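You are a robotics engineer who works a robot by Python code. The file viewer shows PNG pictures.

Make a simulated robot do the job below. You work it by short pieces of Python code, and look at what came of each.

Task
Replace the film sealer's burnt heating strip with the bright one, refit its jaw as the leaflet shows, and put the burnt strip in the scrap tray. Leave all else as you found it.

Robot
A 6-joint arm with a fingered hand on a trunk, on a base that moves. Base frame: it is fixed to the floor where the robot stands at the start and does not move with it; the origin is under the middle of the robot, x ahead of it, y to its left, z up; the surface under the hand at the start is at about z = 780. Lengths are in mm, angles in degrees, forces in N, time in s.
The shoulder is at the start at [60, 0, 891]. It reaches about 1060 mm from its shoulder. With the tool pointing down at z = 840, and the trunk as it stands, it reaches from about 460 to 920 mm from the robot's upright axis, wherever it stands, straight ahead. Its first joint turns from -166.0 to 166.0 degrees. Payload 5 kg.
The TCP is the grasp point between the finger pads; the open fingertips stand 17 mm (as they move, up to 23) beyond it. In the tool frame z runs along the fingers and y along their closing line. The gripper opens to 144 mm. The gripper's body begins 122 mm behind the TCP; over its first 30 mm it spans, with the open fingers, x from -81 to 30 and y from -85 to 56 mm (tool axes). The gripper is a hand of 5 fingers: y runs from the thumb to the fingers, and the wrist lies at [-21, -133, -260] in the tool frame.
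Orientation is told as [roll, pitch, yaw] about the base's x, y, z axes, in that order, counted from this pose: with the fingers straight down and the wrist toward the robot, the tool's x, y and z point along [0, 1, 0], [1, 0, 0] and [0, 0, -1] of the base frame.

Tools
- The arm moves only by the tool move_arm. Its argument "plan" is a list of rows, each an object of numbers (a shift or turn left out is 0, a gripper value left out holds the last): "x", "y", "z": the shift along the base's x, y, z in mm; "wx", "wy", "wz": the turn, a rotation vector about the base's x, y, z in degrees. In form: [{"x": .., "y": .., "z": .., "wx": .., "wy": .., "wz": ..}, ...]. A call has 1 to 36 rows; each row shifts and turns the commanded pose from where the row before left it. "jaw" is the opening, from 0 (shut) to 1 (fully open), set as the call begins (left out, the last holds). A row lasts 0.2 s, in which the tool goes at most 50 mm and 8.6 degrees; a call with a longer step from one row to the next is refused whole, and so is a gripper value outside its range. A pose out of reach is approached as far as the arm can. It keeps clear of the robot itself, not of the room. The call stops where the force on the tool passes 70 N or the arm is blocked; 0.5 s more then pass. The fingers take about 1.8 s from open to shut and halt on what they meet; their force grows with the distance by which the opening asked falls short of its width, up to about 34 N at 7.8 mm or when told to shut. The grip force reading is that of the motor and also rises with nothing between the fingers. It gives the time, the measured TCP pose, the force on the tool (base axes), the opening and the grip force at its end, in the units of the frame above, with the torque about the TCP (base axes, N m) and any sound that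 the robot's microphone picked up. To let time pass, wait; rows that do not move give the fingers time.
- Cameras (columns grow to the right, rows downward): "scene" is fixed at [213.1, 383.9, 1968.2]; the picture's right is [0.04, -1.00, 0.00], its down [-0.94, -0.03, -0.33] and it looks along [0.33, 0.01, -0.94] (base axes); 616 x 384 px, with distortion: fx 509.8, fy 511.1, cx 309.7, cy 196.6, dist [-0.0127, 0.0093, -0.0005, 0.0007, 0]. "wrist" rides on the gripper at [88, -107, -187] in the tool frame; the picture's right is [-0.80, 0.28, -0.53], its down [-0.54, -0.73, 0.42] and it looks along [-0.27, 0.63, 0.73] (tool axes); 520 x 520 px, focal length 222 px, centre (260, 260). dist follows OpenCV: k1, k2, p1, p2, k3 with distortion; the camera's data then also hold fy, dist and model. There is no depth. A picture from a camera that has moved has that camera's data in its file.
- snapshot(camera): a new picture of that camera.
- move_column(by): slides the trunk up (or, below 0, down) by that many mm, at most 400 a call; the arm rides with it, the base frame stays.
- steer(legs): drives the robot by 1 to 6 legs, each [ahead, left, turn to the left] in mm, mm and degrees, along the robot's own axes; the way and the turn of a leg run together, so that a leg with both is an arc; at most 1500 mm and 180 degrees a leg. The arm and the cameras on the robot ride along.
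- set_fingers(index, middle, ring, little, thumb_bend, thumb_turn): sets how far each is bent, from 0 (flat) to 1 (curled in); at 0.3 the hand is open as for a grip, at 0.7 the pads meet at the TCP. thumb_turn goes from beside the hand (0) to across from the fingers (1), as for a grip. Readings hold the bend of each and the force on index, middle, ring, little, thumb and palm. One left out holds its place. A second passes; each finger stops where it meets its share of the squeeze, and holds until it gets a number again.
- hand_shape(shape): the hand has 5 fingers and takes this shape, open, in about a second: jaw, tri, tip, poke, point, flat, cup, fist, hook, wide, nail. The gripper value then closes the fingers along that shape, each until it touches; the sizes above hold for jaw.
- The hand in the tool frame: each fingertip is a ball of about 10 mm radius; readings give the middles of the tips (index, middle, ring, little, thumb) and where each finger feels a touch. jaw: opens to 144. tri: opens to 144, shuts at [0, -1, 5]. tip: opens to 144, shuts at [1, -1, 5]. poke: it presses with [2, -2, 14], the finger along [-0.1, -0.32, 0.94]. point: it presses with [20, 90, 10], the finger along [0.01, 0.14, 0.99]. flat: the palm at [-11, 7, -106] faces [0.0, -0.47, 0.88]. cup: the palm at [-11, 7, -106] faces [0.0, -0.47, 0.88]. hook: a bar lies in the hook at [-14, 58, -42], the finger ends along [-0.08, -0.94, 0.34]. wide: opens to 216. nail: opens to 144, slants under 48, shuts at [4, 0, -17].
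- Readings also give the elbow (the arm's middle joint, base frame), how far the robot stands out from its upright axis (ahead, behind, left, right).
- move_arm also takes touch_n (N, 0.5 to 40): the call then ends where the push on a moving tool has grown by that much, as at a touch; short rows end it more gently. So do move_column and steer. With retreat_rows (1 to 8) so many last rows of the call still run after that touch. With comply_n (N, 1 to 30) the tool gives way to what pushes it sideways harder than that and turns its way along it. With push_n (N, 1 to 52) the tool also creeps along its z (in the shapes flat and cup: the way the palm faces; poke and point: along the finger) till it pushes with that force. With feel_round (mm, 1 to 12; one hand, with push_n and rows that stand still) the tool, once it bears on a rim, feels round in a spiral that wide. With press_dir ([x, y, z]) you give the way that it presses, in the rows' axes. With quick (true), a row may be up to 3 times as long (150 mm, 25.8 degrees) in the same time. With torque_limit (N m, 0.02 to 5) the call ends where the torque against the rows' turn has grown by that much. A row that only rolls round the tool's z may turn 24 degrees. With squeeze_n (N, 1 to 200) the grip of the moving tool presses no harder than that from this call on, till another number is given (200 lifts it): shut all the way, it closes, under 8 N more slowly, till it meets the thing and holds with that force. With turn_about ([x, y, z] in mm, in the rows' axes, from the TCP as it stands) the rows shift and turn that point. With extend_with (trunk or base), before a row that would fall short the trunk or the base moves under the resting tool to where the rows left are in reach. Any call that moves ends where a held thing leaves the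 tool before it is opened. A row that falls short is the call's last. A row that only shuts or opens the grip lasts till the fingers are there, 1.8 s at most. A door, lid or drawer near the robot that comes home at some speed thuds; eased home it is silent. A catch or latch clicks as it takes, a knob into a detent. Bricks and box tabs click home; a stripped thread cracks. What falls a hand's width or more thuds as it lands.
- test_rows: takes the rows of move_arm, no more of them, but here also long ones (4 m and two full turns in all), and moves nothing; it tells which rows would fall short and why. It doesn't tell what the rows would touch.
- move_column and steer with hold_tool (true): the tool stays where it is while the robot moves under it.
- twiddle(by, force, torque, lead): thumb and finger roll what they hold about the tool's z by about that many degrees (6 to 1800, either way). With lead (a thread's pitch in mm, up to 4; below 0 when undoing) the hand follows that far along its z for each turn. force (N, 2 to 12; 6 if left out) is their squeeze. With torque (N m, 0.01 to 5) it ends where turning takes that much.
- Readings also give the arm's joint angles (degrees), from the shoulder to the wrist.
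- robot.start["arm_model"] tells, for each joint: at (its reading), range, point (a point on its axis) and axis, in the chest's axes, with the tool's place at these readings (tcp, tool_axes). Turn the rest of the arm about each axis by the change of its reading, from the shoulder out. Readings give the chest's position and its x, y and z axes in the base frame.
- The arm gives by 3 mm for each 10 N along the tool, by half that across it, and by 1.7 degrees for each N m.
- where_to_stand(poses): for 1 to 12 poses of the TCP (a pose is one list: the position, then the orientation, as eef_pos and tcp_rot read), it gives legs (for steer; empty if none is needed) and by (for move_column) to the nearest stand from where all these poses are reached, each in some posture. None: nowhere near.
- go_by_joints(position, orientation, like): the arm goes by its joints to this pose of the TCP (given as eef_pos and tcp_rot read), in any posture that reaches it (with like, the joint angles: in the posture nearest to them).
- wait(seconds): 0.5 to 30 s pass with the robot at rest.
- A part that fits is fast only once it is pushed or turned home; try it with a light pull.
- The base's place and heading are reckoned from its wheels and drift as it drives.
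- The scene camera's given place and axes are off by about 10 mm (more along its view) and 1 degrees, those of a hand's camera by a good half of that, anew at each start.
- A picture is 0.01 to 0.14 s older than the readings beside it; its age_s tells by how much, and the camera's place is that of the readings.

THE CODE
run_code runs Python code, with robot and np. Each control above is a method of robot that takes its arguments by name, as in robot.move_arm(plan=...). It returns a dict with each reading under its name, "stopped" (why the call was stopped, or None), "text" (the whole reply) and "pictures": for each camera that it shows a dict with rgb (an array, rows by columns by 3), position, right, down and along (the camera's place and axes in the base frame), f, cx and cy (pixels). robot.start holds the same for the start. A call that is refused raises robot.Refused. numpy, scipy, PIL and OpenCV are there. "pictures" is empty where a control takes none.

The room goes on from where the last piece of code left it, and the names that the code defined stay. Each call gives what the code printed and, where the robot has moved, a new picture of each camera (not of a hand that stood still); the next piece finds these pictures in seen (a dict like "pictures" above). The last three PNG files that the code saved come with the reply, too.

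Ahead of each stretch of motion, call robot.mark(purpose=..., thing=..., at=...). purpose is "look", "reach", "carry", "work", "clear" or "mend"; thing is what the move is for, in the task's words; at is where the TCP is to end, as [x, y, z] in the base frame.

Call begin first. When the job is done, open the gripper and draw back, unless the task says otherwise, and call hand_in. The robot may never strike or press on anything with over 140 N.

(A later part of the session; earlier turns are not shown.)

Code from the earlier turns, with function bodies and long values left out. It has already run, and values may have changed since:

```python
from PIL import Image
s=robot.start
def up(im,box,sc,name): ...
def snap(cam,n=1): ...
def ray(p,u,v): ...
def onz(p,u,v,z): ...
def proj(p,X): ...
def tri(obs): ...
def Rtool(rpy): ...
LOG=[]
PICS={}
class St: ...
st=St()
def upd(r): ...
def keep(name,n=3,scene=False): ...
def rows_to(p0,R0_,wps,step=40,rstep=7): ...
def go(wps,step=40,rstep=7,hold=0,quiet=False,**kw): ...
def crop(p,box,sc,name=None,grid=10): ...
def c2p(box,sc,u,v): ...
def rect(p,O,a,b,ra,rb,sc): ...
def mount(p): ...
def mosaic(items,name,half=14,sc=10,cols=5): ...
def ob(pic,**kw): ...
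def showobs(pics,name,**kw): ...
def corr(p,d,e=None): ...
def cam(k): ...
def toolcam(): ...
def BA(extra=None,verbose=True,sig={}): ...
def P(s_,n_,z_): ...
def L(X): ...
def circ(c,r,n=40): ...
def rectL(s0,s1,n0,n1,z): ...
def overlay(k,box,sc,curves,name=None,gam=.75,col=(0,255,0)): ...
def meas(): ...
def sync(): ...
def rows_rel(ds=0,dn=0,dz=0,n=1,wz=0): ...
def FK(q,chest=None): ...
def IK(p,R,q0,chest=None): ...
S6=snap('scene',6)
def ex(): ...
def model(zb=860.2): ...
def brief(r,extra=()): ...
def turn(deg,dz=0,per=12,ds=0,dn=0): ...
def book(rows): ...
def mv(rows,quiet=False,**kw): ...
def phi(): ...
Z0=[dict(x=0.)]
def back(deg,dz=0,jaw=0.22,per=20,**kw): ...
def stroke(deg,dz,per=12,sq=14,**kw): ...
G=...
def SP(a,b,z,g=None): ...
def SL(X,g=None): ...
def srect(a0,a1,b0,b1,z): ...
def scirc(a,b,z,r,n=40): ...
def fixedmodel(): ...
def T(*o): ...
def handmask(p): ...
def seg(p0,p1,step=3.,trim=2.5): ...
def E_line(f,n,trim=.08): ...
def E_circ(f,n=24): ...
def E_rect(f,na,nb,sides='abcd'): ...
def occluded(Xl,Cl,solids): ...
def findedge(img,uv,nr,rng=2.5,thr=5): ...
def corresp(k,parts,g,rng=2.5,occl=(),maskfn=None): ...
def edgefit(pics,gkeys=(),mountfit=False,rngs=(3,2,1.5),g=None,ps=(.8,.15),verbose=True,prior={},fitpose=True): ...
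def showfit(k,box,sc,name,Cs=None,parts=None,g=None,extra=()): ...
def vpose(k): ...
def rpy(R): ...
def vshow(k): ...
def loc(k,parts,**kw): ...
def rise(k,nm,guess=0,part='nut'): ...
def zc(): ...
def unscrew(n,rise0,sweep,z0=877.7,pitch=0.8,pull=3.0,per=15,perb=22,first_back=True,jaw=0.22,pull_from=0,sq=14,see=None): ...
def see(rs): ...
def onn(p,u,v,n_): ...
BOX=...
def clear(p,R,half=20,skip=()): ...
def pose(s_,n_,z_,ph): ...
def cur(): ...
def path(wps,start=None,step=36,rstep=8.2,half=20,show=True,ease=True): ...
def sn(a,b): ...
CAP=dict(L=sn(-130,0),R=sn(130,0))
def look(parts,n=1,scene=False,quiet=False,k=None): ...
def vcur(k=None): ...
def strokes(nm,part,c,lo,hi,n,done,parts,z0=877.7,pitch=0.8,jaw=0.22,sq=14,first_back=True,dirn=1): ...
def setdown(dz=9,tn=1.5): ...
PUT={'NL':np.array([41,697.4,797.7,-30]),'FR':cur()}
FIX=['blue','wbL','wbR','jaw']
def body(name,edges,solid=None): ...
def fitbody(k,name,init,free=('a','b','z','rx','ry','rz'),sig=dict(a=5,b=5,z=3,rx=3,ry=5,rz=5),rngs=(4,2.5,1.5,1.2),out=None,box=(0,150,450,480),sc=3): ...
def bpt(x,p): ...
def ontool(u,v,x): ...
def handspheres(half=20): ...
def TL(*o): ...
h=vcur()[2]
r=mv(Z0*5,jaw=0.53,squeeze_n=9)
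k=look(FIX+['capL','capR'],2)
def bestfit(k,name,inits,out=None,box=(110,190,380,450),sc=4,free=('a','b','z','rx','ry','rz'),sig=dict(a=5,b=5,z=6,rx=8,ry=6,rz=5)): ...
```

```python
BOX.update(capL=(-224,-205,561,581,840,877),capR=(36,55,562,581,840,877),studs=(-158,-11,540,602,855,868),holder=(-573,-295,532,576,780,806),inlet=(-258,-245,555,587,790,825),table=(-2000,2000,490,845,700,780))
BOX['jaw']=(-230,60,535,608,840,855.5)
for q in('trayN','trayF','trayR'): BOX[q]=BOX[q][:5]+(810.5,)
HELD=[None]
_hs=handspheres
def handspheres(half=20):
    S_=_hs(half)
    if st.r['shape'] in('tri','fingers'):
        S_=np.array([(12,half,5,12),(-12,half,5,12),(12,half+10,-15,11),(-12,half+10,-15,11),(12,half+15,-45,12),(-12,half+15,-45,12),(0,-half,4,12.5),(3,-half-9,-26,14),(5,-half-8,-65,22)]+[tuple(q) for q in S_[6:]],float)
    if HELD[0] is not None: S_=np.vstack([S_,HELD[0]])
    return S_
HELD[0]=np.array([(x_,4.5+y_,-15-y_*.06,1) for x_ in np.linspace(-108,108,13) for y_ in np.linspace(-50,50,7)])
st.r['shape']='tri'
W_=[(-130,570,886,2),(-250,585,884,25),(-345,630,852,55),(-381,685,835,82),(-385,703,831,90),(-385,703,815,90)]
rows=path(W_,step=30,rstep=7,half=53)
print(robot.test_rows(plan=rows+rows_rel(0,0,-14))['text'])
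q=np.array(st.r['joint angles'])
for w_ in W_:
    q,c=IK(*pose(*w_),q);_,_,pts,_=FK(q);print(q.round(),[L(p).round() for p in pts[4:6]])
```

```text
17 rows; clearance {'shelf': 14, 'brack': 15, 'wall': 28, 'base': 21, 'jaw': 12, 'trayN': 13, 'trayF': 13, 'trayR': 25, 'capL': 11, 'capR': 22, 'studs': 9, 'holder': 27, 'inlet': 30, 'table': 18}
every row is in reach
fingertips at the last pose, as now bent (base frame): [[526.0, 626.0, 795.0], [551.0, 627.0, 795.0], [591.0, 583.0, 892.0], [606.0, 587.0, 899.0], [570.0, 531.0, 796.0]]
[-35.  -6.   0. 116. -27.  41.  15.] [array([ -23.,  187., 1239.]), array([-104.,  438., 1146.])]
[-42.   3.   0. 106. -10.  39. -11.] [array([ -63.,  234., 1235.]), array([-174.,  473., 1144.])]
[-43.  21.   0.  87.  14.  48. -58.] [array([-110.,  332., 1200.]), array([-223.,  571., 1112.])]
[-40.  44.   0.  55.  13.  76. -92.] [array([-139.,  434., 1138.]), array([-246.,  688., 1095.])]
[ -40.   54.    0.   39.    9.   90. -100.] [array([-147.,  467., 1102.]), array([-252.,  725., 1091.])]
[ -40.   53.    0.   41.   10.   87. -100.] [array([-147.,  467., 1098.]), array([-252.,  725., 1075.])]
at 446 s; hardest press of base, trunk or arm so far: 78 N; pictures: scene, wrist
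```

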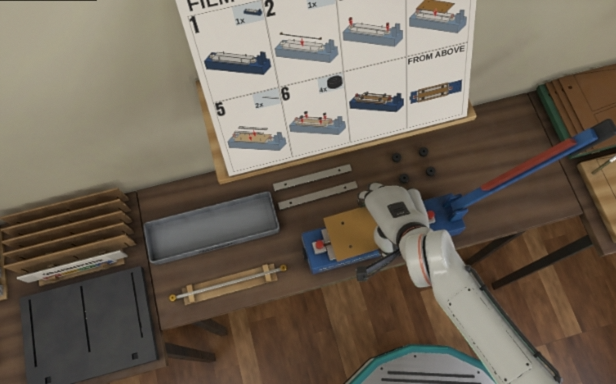

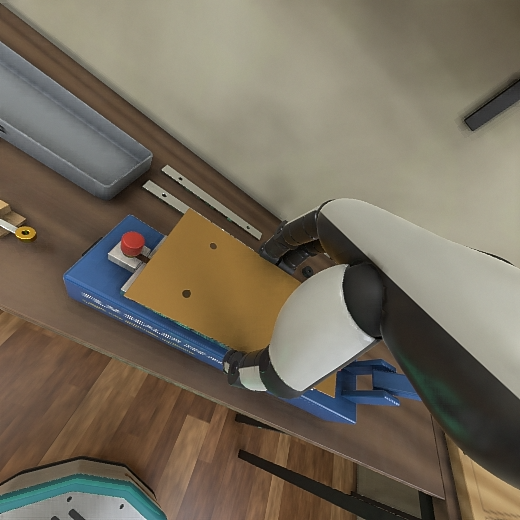

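```python
q,c=IK(*pose(-383,690,834,84),[-40,44,0,55,13,76,-92]);_,_,pts,ax=FK(q);print([L(a).round(2) for a in ax[4:]])
PICS['S6']=dict(S6,tcp=PICS['6']['tcp'],rot=PICS['6']['rot'],tips=PICS['6']['tips'])
def logq(t): return min(LOG,key=lambda r:np.linalg.norm(np.array(r['eef_pos'])-t['tcp'])+abs(r['tcp_rot'][2]-t['rot'][2]))
PICS['Snow']=dict(snap('scene',3),tcp=meas(),rot=np.array(st.r['tcp_rot']),tips=np.array(st.r['fingertips']))
tiles=[]
for kk in('S0','S6','S20','Snow'):
    lg=logq(PICS[kk]) if kk!='S0' else s
    _,_,pts,ax=FK(np.array(lg['joint angles']),np.array(lg['chest position']));print(kk,L(pts[5]).round(),L(ax[5]).round(2),L(ax[4]).round(2))
    u=ax[4]/np.linalg.norm(ax[4]);w_=ax[5]/np.linalg.norm(ax[5]);v_=np.cross(u,w_);v_/=np.linalg.norm(v_);u2=np.cross(w_,v_);t=np.linspace(0,2*np.pi,40)[:,None]
    cv=[pts[5]+d*w_+43*(np.cos(t)*u2+np.sin(t)*v_) for d in(-45,0,45)]+[np.array([pts[5]-70*w_,pts[5]+70*w_]),np.array([pts[4],pts[5],pts[6]])]
    c0=proj(cam(kk),pts[5])[0].round().astype(int);b=(c0[0]-65,min(c0[1]-55,274),c0[0]+65,min(c0[1]+55,384))
    tiles.append(overlay(kk,b,5,cv))
Image.fromarray(np.vstack([np.hstack(tiles[:2]),np.hstack(tiles[2:])])).save('a.png')
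```

```text
[array([-0.38,  0.92, -0.13]), array([-0.98,  0.15,  0.12]), array([-0.6 ,  0.06, -0.8 ])]
S0 [-241.  345. 1299.] [-0.69  0.08 -0.72] [-0.67  0.74  0.03]
S6 [-271.  605. 1139.] [-0.35  0.18 -0.92] [-0.46  0.87 -0.19]
S20 [-148.  575. 1155.] [-0.38  0.17 -0.91] [-0.3   0.92 -0.25]
Snow [ -63.  435. 1142.] [-0.85  0.18 -0.5 ] [-0.2   0.92 -0.34]
at 446 s; hardest press of base, trunk or arm so far: 78 N; pictures: a.png
```

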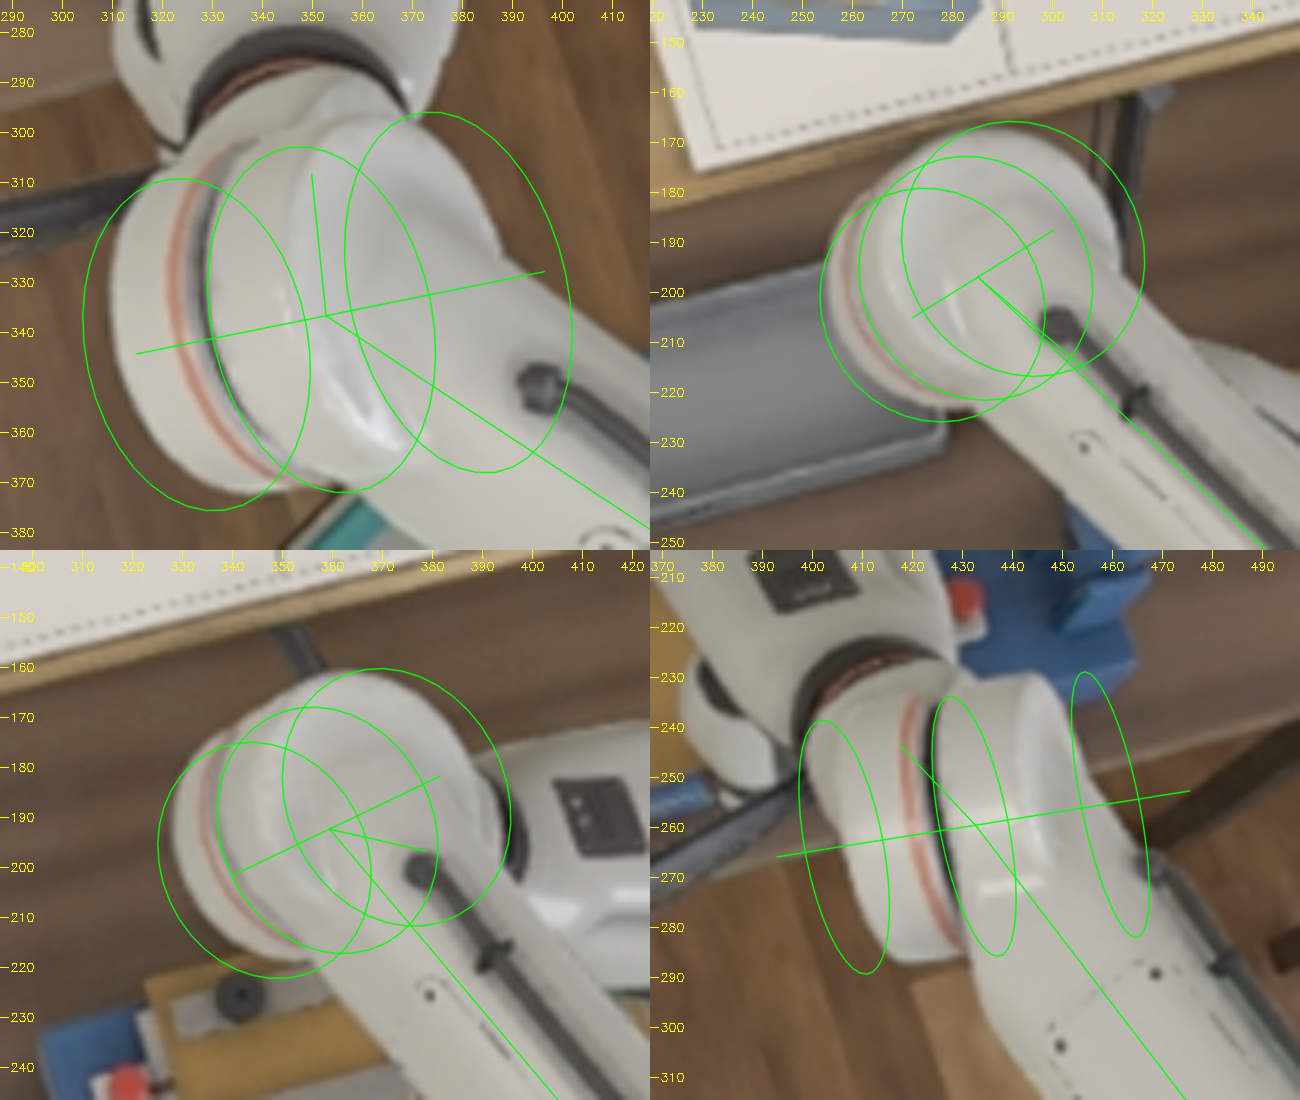

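```python
r=mv(rows+Z0); print(r['fingertips'],r['finger forces'])
keep('c1',2,True)
overlay('c1',(60,100,460,500),3,[srect(G['tA0'],G['tA1'],G['tB0'],G['tB1'],G['tZ'])],'a.png');
```

```text
t 450.8 L [-385.2  703.7  816.2] rot [-0.3, 0.2, 108.0] F [ 0.6  0.1 -0.2] M [-0.02  0.01  0.04] open 76.8 ff 3.7 3.7 tips [12.2, 50.8, 4.8] [0.5, -49.1, 4.3]
   + touch [[13.3, 50.8, -13.7], None, None, None, [2.0, -48.1, -23.3]]
[[12.2, 50.8, 4.8], [-12.3, 47.2, 6.2], [-35.9, -8.3, -87.2], [-51.8, -9.4, -95.0], [0.5, -49.1, 4.3]] [3.7, 0.0, 0.0, 0.0, 3.7, 0.0]
at 451 s; hardest press of base, trunk or arm so far: 78 N; pictures: scene, wrist, a.png
```

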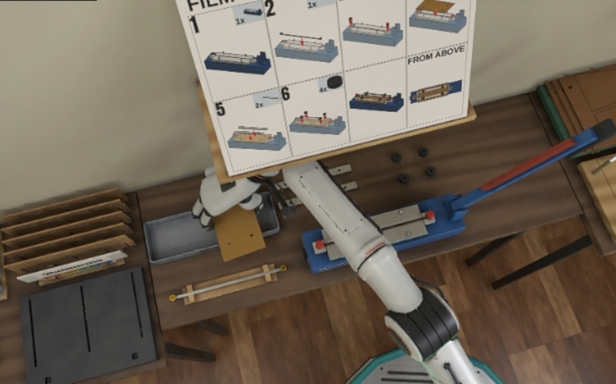

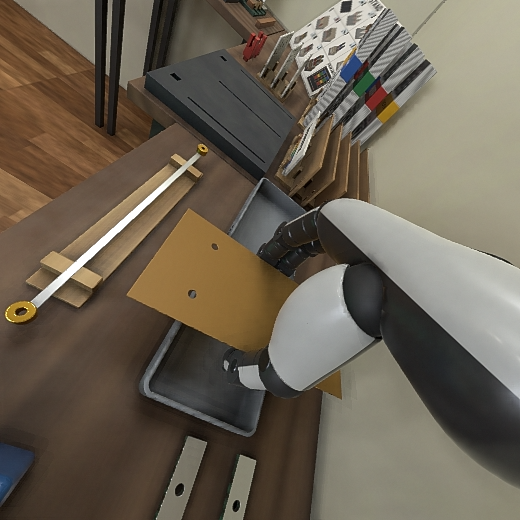

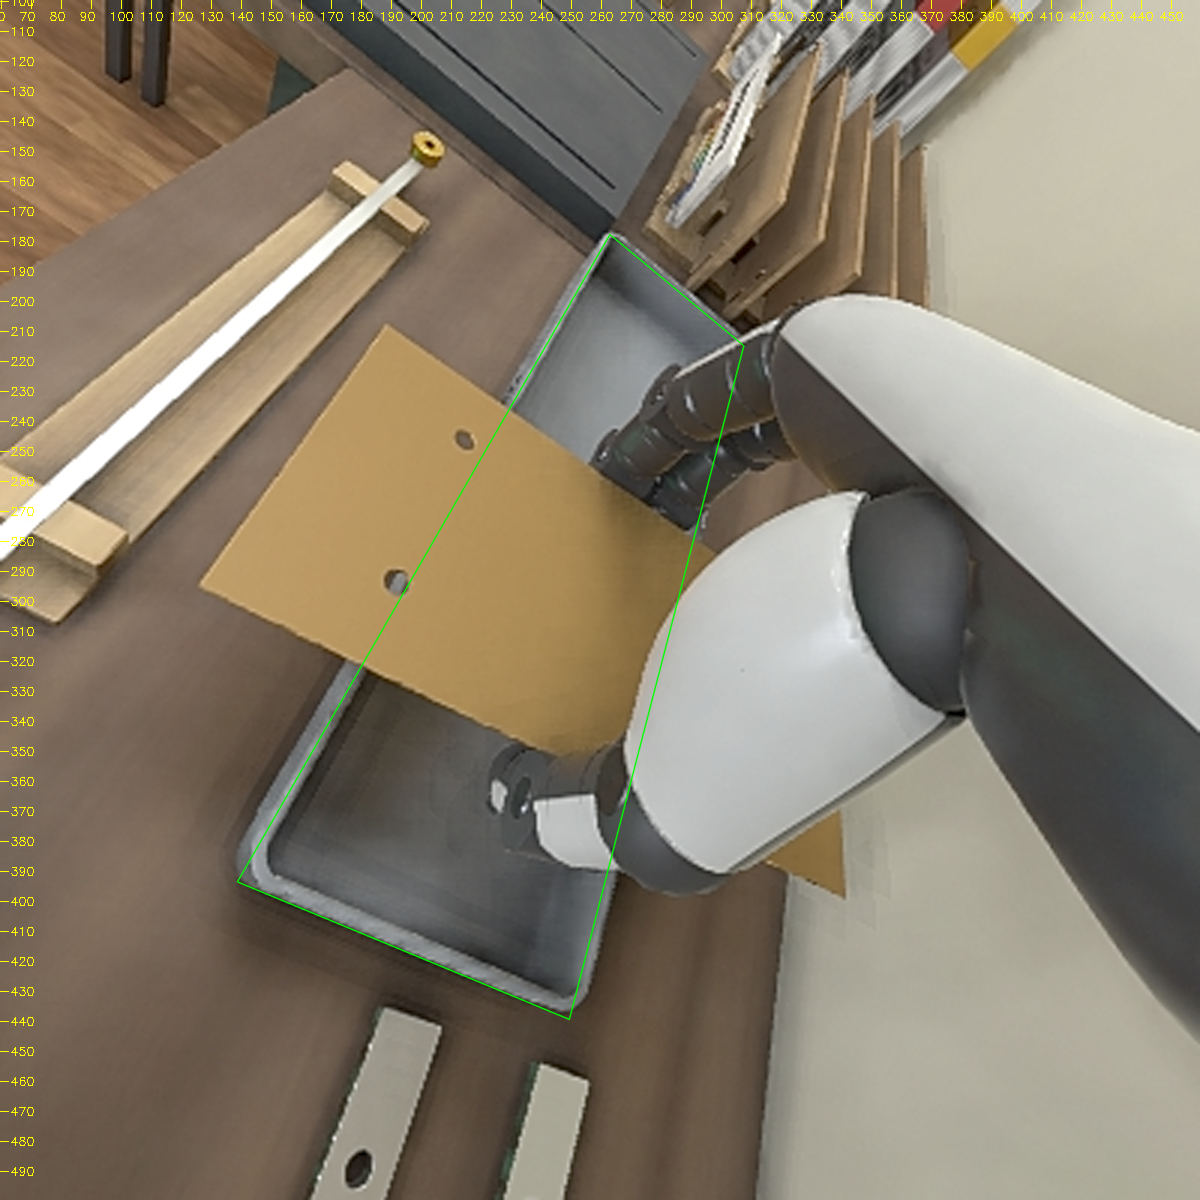

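```python
r=mv(rows_rel(0,0,-9,2)+rows_rel(0,0,-10,4),touch_n=1.5)
PUT['cov']=cur()
robot.mark(purpose='clear',thing='cover sheet',at=P(-385,703,832).round().tolist())
r=mv(Z0,jaw=0.61)
r=mv(Z0,jaw=0.68)
r=mv(Z0,jaw=0.77)
keep('c2',3,True)
overlay('c2',(60,100,460,500),3,[srect(G['tA0'],G['tA1'],G['tB0'],G['tB1'],G['tZ'])],'a.png');
crop(PICS['Sc2'],(295,185,470,280),8,'b.png');
```

```text
t 452.5 L [-385.1  703.9  800.4] rot [-0.3, 0.1, 108.0] F [ 0.2 -0.5  0.9] M [-0.01  0.07  0.  ] open 77.0 ff 4.6 4.0 tips [11.7, 51.5, 6.1] [0.3, -48.8, 3.7]
   STOP stopped in row 6: the force on the tool changed by as much as was asked; the commanded pose now lies on the row's line, as far along as the tool got
   + touch [[14.2, 50.8, -6.9], [-17.1, 46.9, 13.4], None, None, [0.9, -48.6, -23.8]]
t 453.6 L [-385.1  703.8  800.2] rot [-0.3, 0.1, 108.0] F [0.5 0.2 0.7] M [0.04 0.03 0.  ] open 86.8 ff 0.2 0.2 tips [13.1, 56.9, 6.0] [0.3, -55.4, 4.6]
   + touch [None, [-18.3, 51.2, 17.3], None, None, None]
t 454.5 L [-385.3  703.6  800.9] rot [-0.2, 0.1, 108.1] F [0.5 0.1 0.8] M [0.06 0.14 0.04] open 98.7 ff 0.1 0.1 tips [13.1, 58.7, 5.7] [-0.4, -60.8, 4.6]
   + touch [None, [-15.7, 63.5, 17.4], None, None, None]
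t 455.4 L [-385.2  703.9  800.7] rot [-0.2, 0.2, 108.1] F [ 0.1 -0.2  1. ] M [-0.    0.06 -0.02] open 109.8 ff 0.0 0.0 tips [12.7, 64.6, 6.1] [-0.3, -66.8, 4.3]
   + touch [None, [-17.4, 69.2, 17.8], None, None, None]
at 455 s; hardest press of base, trunk or arm so far: 78 N; pictures: scene, wrist, a.png, b.png
```

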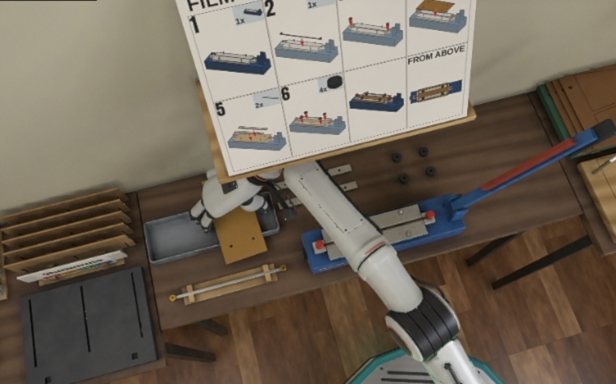

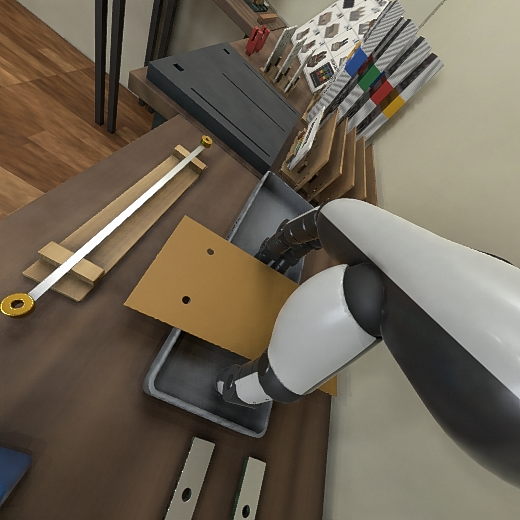

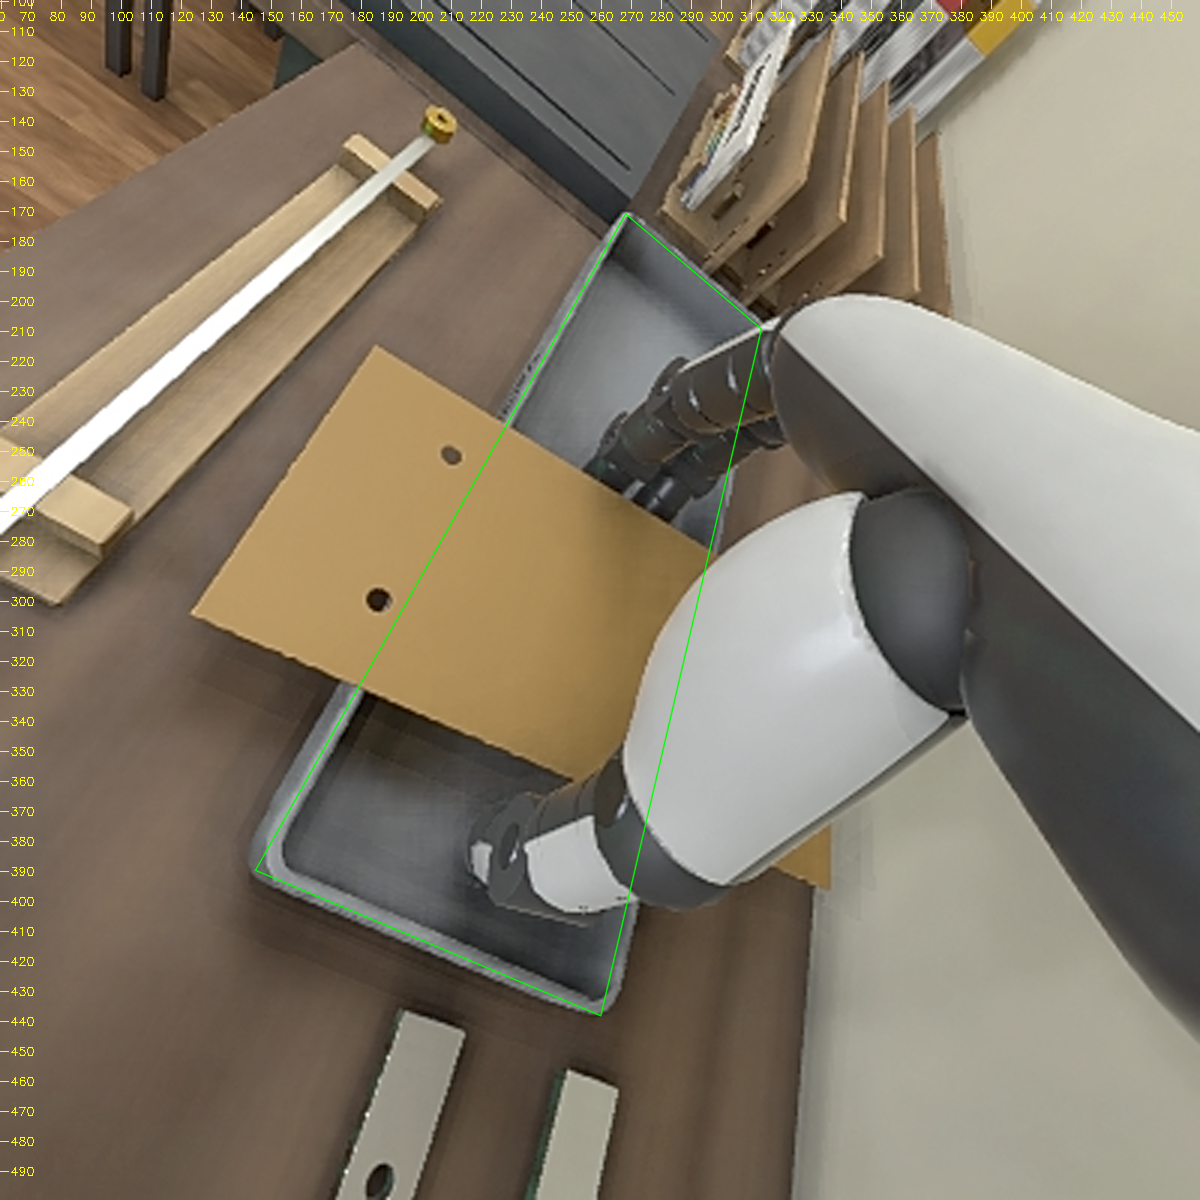

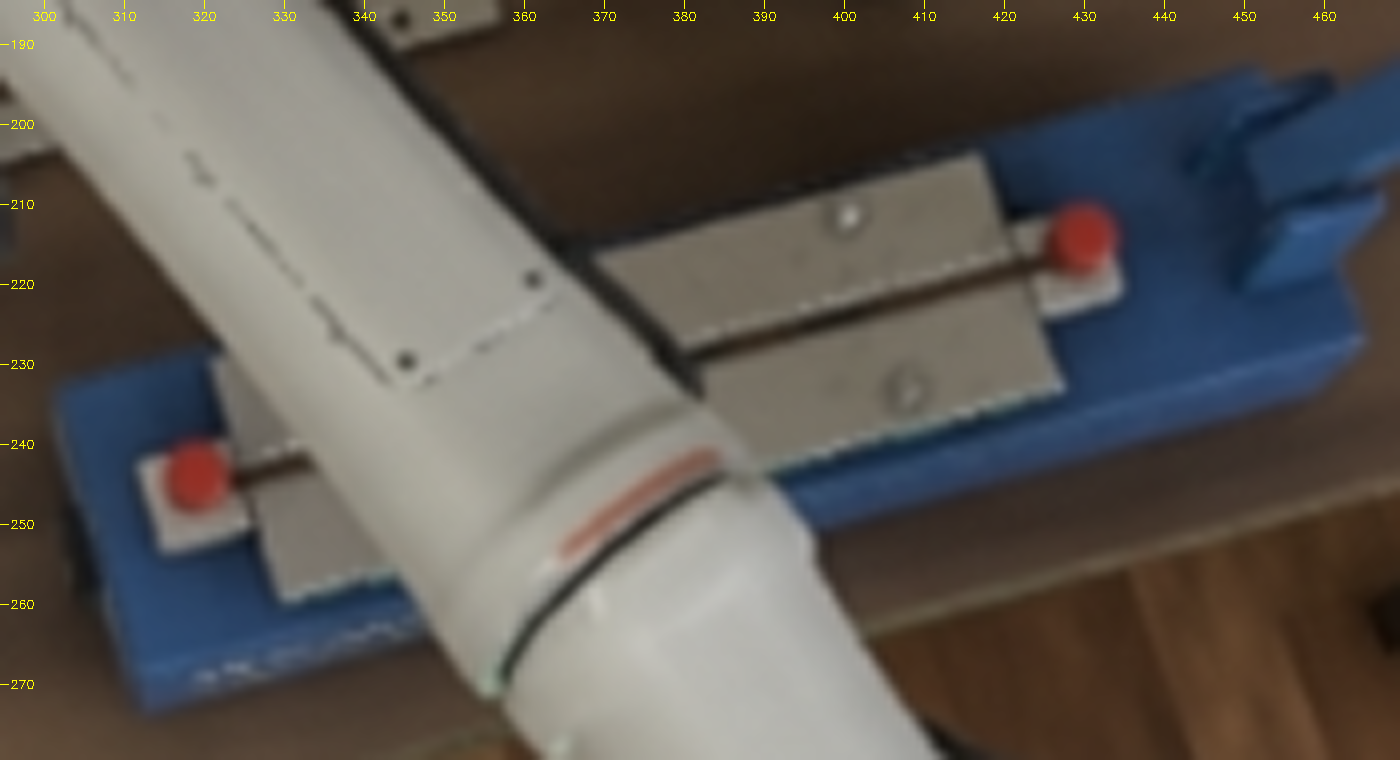

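```python
HELD[0]=None
BOX['sheet']=(-441,-337,594,813,809,811.5)
c=cur()
rows=path([(c[0],c[1],822,90),(c[0]+1,c[1]-3,834,88),(-372,670,840,74),(-325,612,872,38),(-262,580,905,-15)],step=32,half=67)
r=mv(rows)
robot.mark(purpose='reach',thing='left red terminal cap',at=SP(-130,0,878).round().tolist())
r=upd(robot.hand_shape(shape='tip'));brief(r)
k=look(FIX+['capL','capR'],2,True)
crop(PICS[k],(180,250,420,450),6,'a.png')
rows=path([(-228,572,903,-70),(*CAP['L'],896,-100)],half=50)
```

```text
15 rows; clearance {'shelf': 13, 'brack': 12, 'base': 33, 'trayN': 13, 'trayF': 13, 'trayR': 9, 'holder': 38, 'inlet': 32, 'table': 4, 'sheet': -1}
t 459.5 L [-263.   578.   904.5] rot [-0.4, -0.1, 2.6] F [-0.2  0.3  0.7] M [ 0.   -0.03  0.  ] open 108.6 ff 0.0 0.1 tips [12.7, 64.6, 6.1] [-0.3, -66.8, 4.3]
t 460.4 L [-262.9  578.   904.6] rot [-0.4, -0.1, 2.6] F [-0.8  0.7  0.5] M [-0.01 -0.02 -0.02] open 143.4 ff 0.1 0.0 tips [0.3, 81.0, 3.5] [0.8, -82.6, 3.0]
167 vision [-178.6     7.92  904.56] [ -0.29  -0.08 -15.17] read [-178.3    7.4  904.6] [ -0.4  -0.1 -15.1]
12 rows; clearance {'shelf': 24, 'jaw': 26, 'capL': 21, 'studs': 14}
at 460 s; hardest press of base, trunk or arm so far: 78 N; pictures: scene, wrist, a.png
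```

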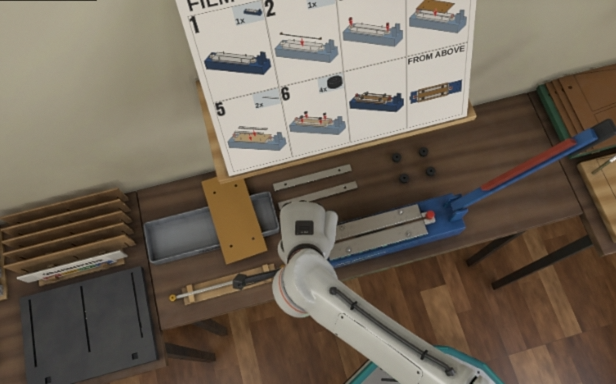

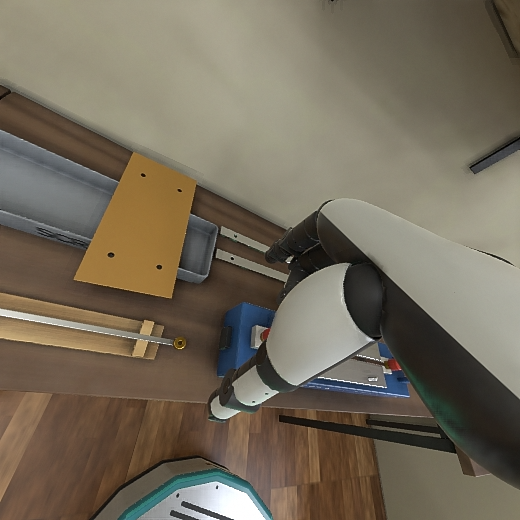

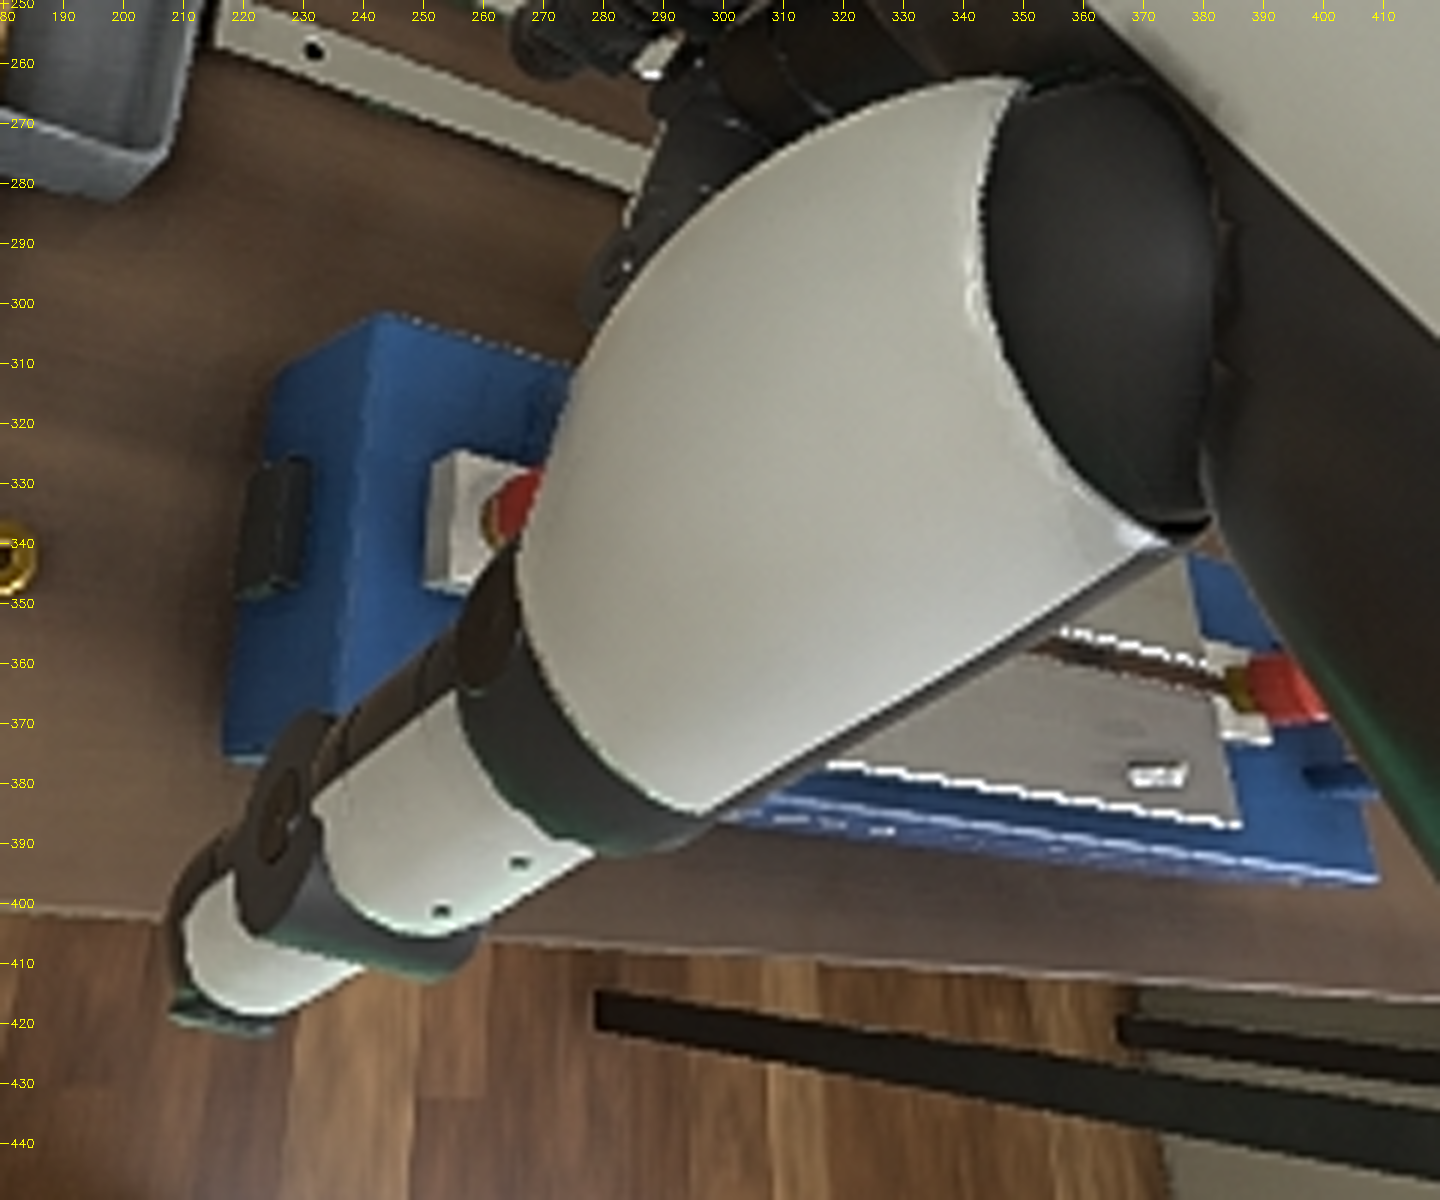

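```python
r=mv(rows+Z0,jaw=0.2)
CP=FIX+['capL','capR']
k=look(CP)
d=np.r_[CAP['L'],877.8]-vcur()[:3]; assert np.abs(d[:2]).max()<5
r=mv(rows_rel(*d,3))
k=look(CP,3);print(rise(k,'L',0,'cap'))
crop(PICS[k],(200,180,340,380),6,'a.png')
robot.mark(purpose='work',thing='left red terminal cap',at=SP(-130,0,880).round().tolist())
e=np.r_[CAP['L'],877.8]-vcur()[:3];e=np.where(np.abs(e)>.6,e*.8,0)
r=mv((rows_rel(*e) if e.any() else [])+Z0*2+turn(24,0,6)+turn(156,0.3,15),jaw=0,squeeze_n=22,torque_limit=0.4)
k=look(FIX+['capR'],2)
crop(PICS[k],(200,250,320,380),8,'b.png');
```

```text
t 463.3 L [-213.9  572.9  895.2] rot [0.0, -0.1, -82.3] F [ 0.2 -0.2  0.1] M [-0.02  0.01  0.02] open 29.0 ff 0.0 0.0 tips [0.3, 23.7, 6.6] [-0.7, -25.0, 3.6]
168 vision [-129.55    1.09  894.87] [-4.0000e-02 -1.3000e-01 -1.0008e+02] read [-129.4    2.2  895.2] [   0.    -0.1 -100. ]
t 464.4 L [-213.5  569.2  878.4] rot [0.0, -0.2, -82.2] F [0.2 0.9 0.3] M [-0.01 -0.02 -0.03] open 29.0 ff 0.1 0.1 tips [0.3, 23.7, 6.6] [-0.7, -25.0, 3.6]
169 vision [-1.3022e+02 -6.7000e-01  8.7738e+02] [-8.0000e-02 -2.2000e-01 -1.0002e+02] read [-129.    -1.5  878.4] [  0.   -0.2 -99.9]
1.27
t 469.7 L [-219.4  567.8  883.1] rot [-0.7, -0.4, 87.3] F [-1.6 -2.5  3.1] M [-0.04  0.02 -0.02] open 3.3 ff 0.1 0.0 tips [4.6, 10.8, 5.8] [11.8, -1.5, 0.7]
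   STOP stopped in row 18: the held thing left the tool; the commanded pose is now the measured one
170 vision [-135.17   -2.58  884.13] [-0.67 -0.42 69.68] read [-134.9   -3.   883.1] [-0.7 -0.4 69.6]
at 470 s; hardest press of base, trunk or arm so far: 78 N; pictures: scene, wrist, a.png, b.png
```

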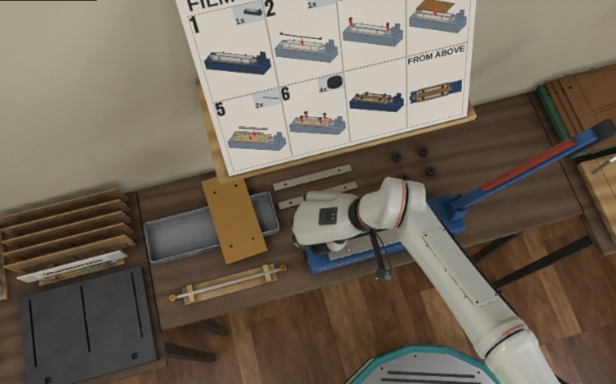

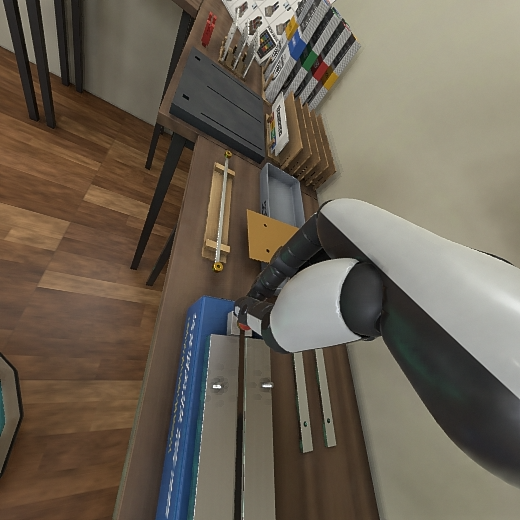

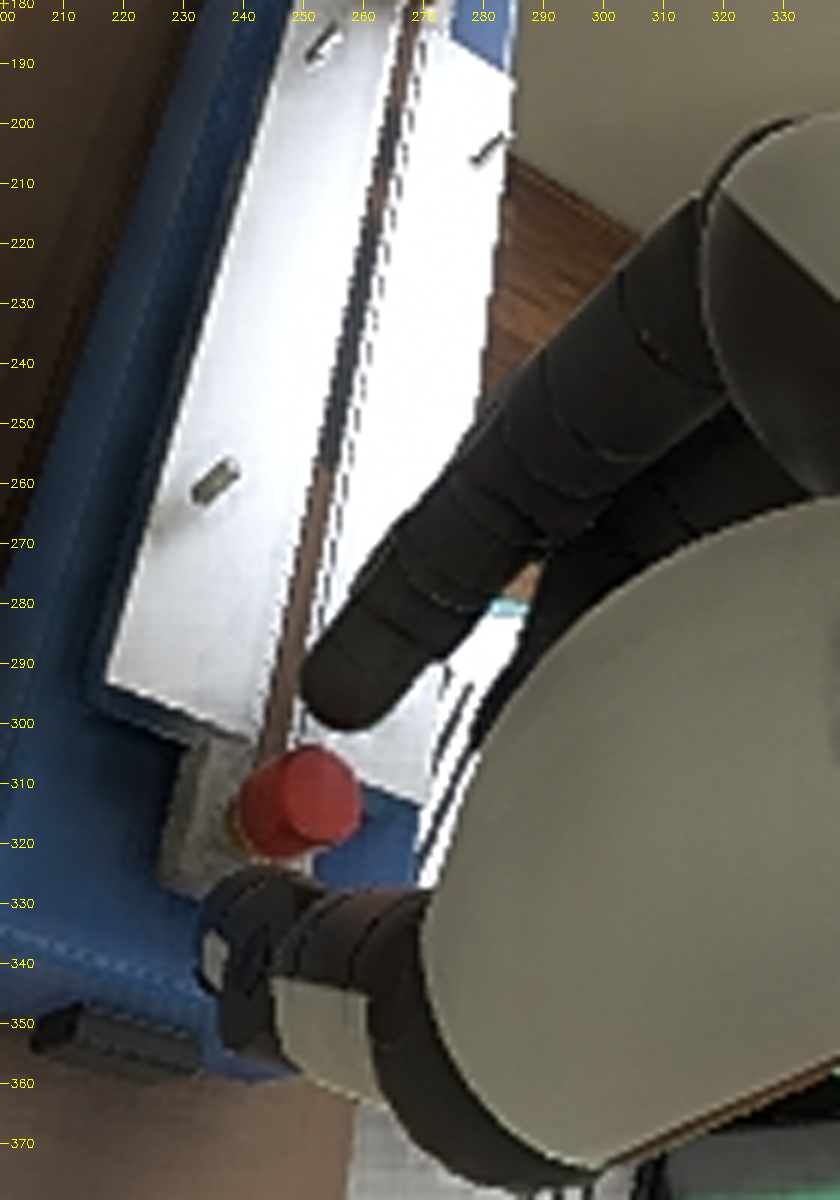

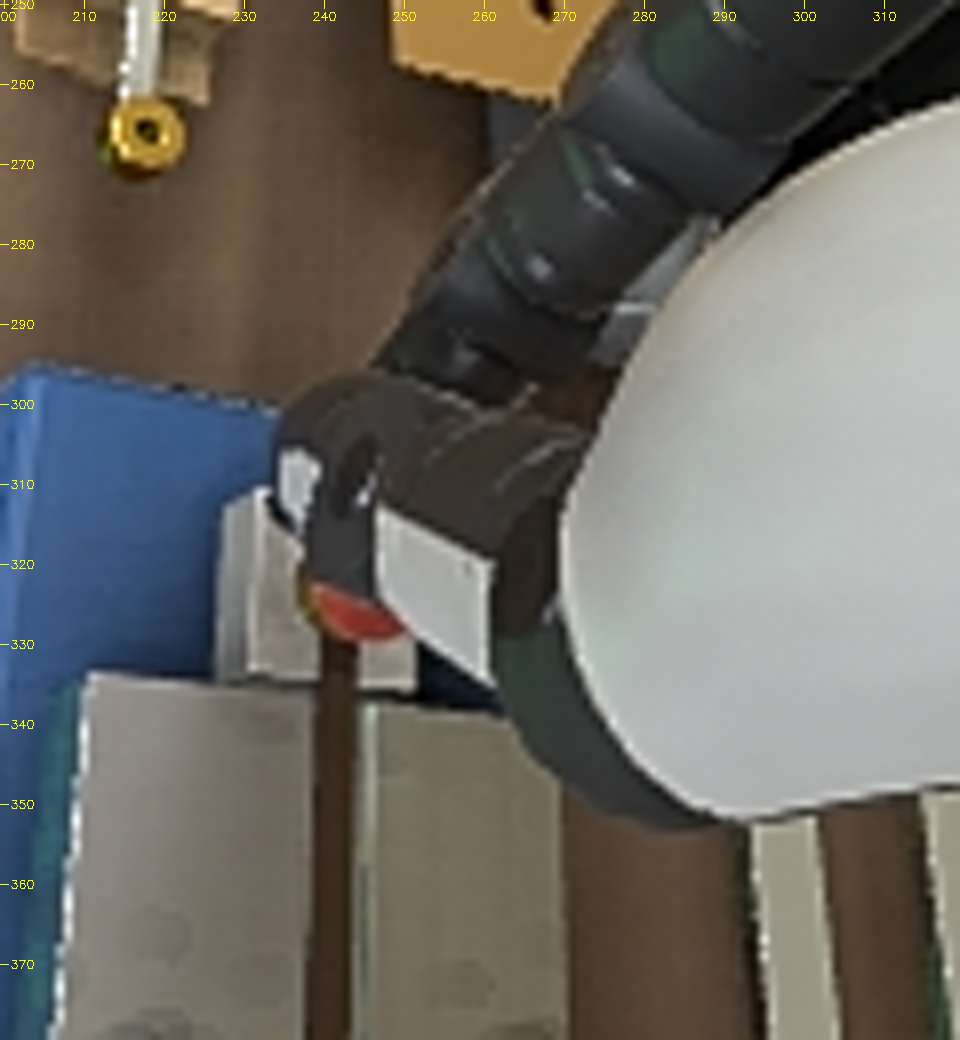

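```python
robot.mark(purpose='mend',thing='left red terminal cap',at=SP(-130,0,874).round().tolist())
v=vcur()
r=mv(rows_rel(0,0,2)+Z0+turn(-60,0,20,*(CAP['L']-v[:2]))+turn(-100-v[3]+60,876.5-v[2]-2,20)+Z0,jaw=0.21)
k=look(CP,2);print(rise(k,'L',0,'cap'))
e=np.r_[CAP['L'],874.3]-vcur()[:3];assert np.abs(e[:2]).max()<3
r=mv(rows_rel(*e)+Z0*4,jaw=0,squeeze_n=20)
k2=look(FIX+['capR'],1)
robot.mark(purpose='work',thing='left red terminal cap',at=SP(-130,0,875).round().tolist())
r=mv(turn(18,0,6)+Z0*2)
k3=look(FIX+['capR'],1)
mosaic([(q,PICS[q],252,312) for q in('169',k,k2,k3)],'a.png',half=24,sc=11,cols=2)
```

```text
t 473.4 L [-211.8  570.6  876.3] rot [-0.6, -0.3, -82.3] F [-0.4 -0.1 -0.6] M [-0.05 -0.02 -0.01] open 28.7 ff 0.0 0.0 tips [1.1, 25.6, 5.6] [0.3, -27.3, 5.1]
171 vision [-1.2886e+02  3.8000e-01  8.7381e+02] [  -0.6    -0.38 -100.18] read [-1.273e+02 -2.000e-01  8.763e+02] [  -0.6   -0.3 -100. ]
0.35
t 474.9 L [-213.4  571.1  874.6] rot [-0.6, -0.3, -82.3] F [-0.8 -0.5  0. ] M [ 0.    0.01 -0.03] open 12.6 ff 17.6 19.2 tips [0.6, 15.9, 5.1] [-0.6, -17.1, 4.0]
   + touch [[1.7, 8.6, 4.5], None, None, None, [-0.9, -8.7, 4.4]]
172 vision [-1.3133e+02 -3.4000e-01  8.7447e+02] [  -0.64   -0.35 -100.11] read [-1.289e+02  3.000e-01  8.746e+02] [  -0.6   -0.3 -100. ]
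t 476.1 L [-214.9  569.4  873.9] rot [-0.6, -0.4, -64.5] F [-2.2  2.2 -0.3] M [ 0.   -0.05 -0.01] open 12.9 ff 17.7 18.9 tips [0.6, 15.9, 5.1] [2.6, -17.3, 3.4]
   + touch [[-0.7, 9.2, 5.2], None, None, None, [0.1, -9.0, 4.3]]
173 vision [-1.3198e+02 -5.9000e-01  8.7513e+02] [ -0.74  -0.29 -82.17] read [-130.4   -1.4  873.9] [ -0.6  -0.4 -82.2]
at 476 s; hardest press of base, trunk or arm so far: 78 N; pictures: scene, wrist, a.png
```

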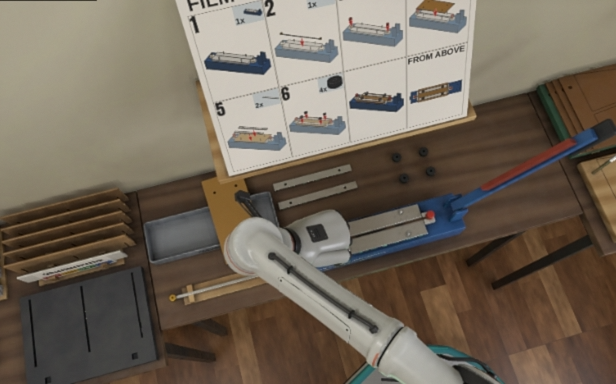

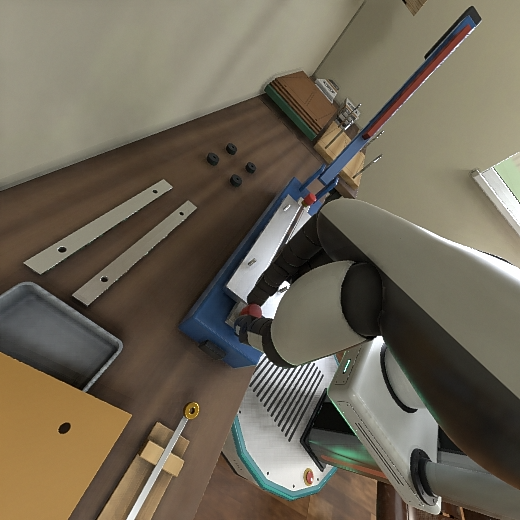

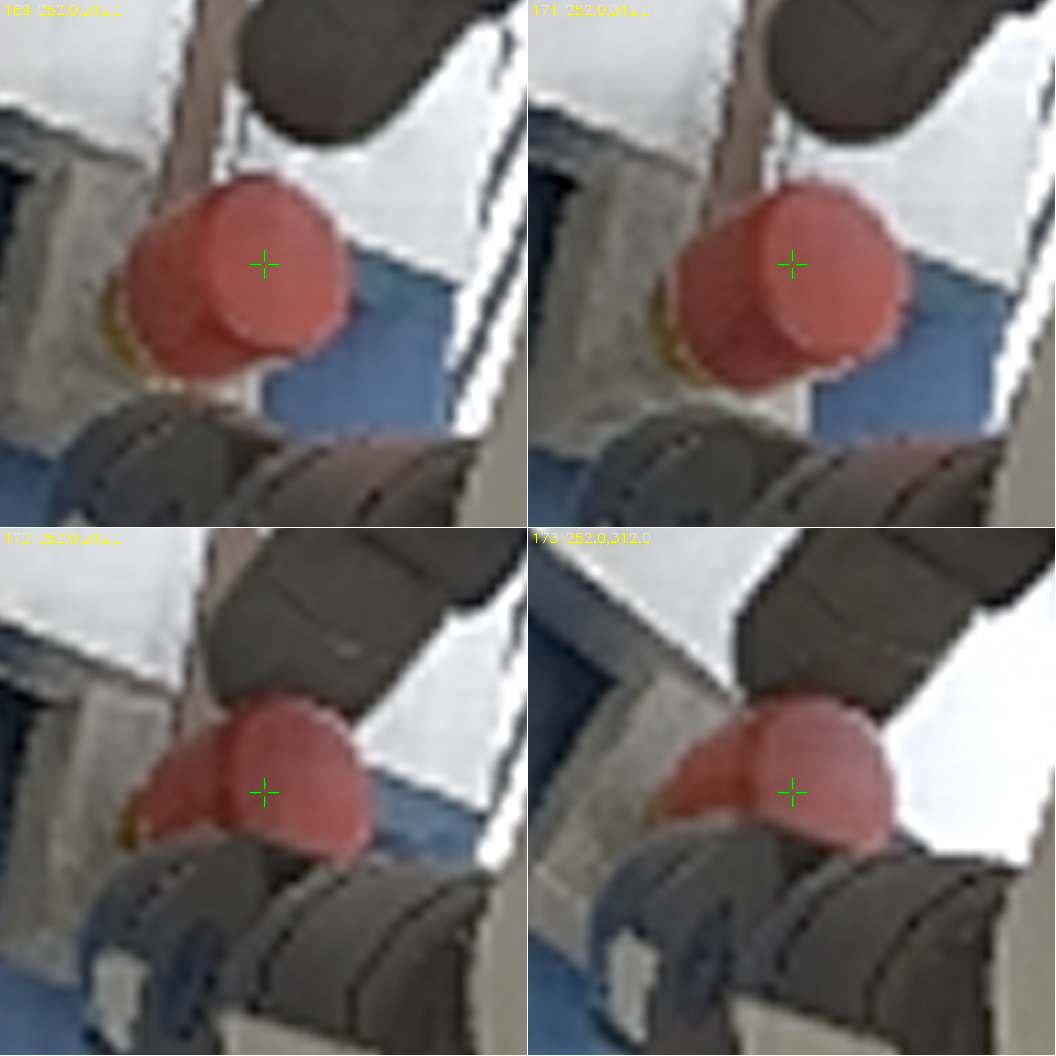

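```python
def level(rows,R=None):
    # spread a correction of the tool's tilt over the rows
    R=Rtool(st.r['tcp_rot']) if R is None else R
    w=np.degrees(np.cross(R[:,2],[0,0,-1.]));rows=[dict(q) for q in rows]
    rows[0]['wx']=float(w[0]);rows[0]['wy']=float(w[1]);return rows
r=mv(level(turn(8,0,8,1.2,0.4))+turn(154,0.3,14))
k=look(FIX+['capR'],1)
r=mv(rows_rel(0,0,5,4),touch_n=5)
k2=look(FIX+['capR'],1)
mosaic([(q,PICS[q],252,312) for q in(k,k2)],'a.png',half=24,sc=11,cols=2)
```

```text
t 479.1 L [-213.7  569.2  874.4] rot [-0.2, 0.2, 97.7] F [ 1.8 -8.5 -0.5] M [-0.05  0.06 -0.04] open 8.9 ff 0.0 0.0 tips [4.0, 1.4, 1.7] [-1.8, -9.7, 3.1]
174 vision [-1.2802e+02 -8.1000e-01  8.7460e+02] [-0.17  0.2  79.92] read [-129.2   -1.6  874.4] [-0.2  0.2 80. ]
t 479.9 L [-211.5  566.9  877.5] rot [0.0, 0.4, 97.6] F [ 0.6 -3.5  0.1] M [-0.05 -0.02 -0.03] open 1.5 ff 0.0 0.0 tips [3.8, 1.2, 2.7] [-1.2, -11.1, 3.4]
   STOP stopped in row 2: the held thing left the tool; the commanded pose is now the measured one
175 vision [-129.34   -2.23  878.08] [ 0.15  0.34 79.93] read [-127.    -3.8  877.5] [ 0.   0.4 79.9]
at 480 s; hardest press of base, trunk or arm so far: 78 N; pictures: scene, wrist, a.png
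```

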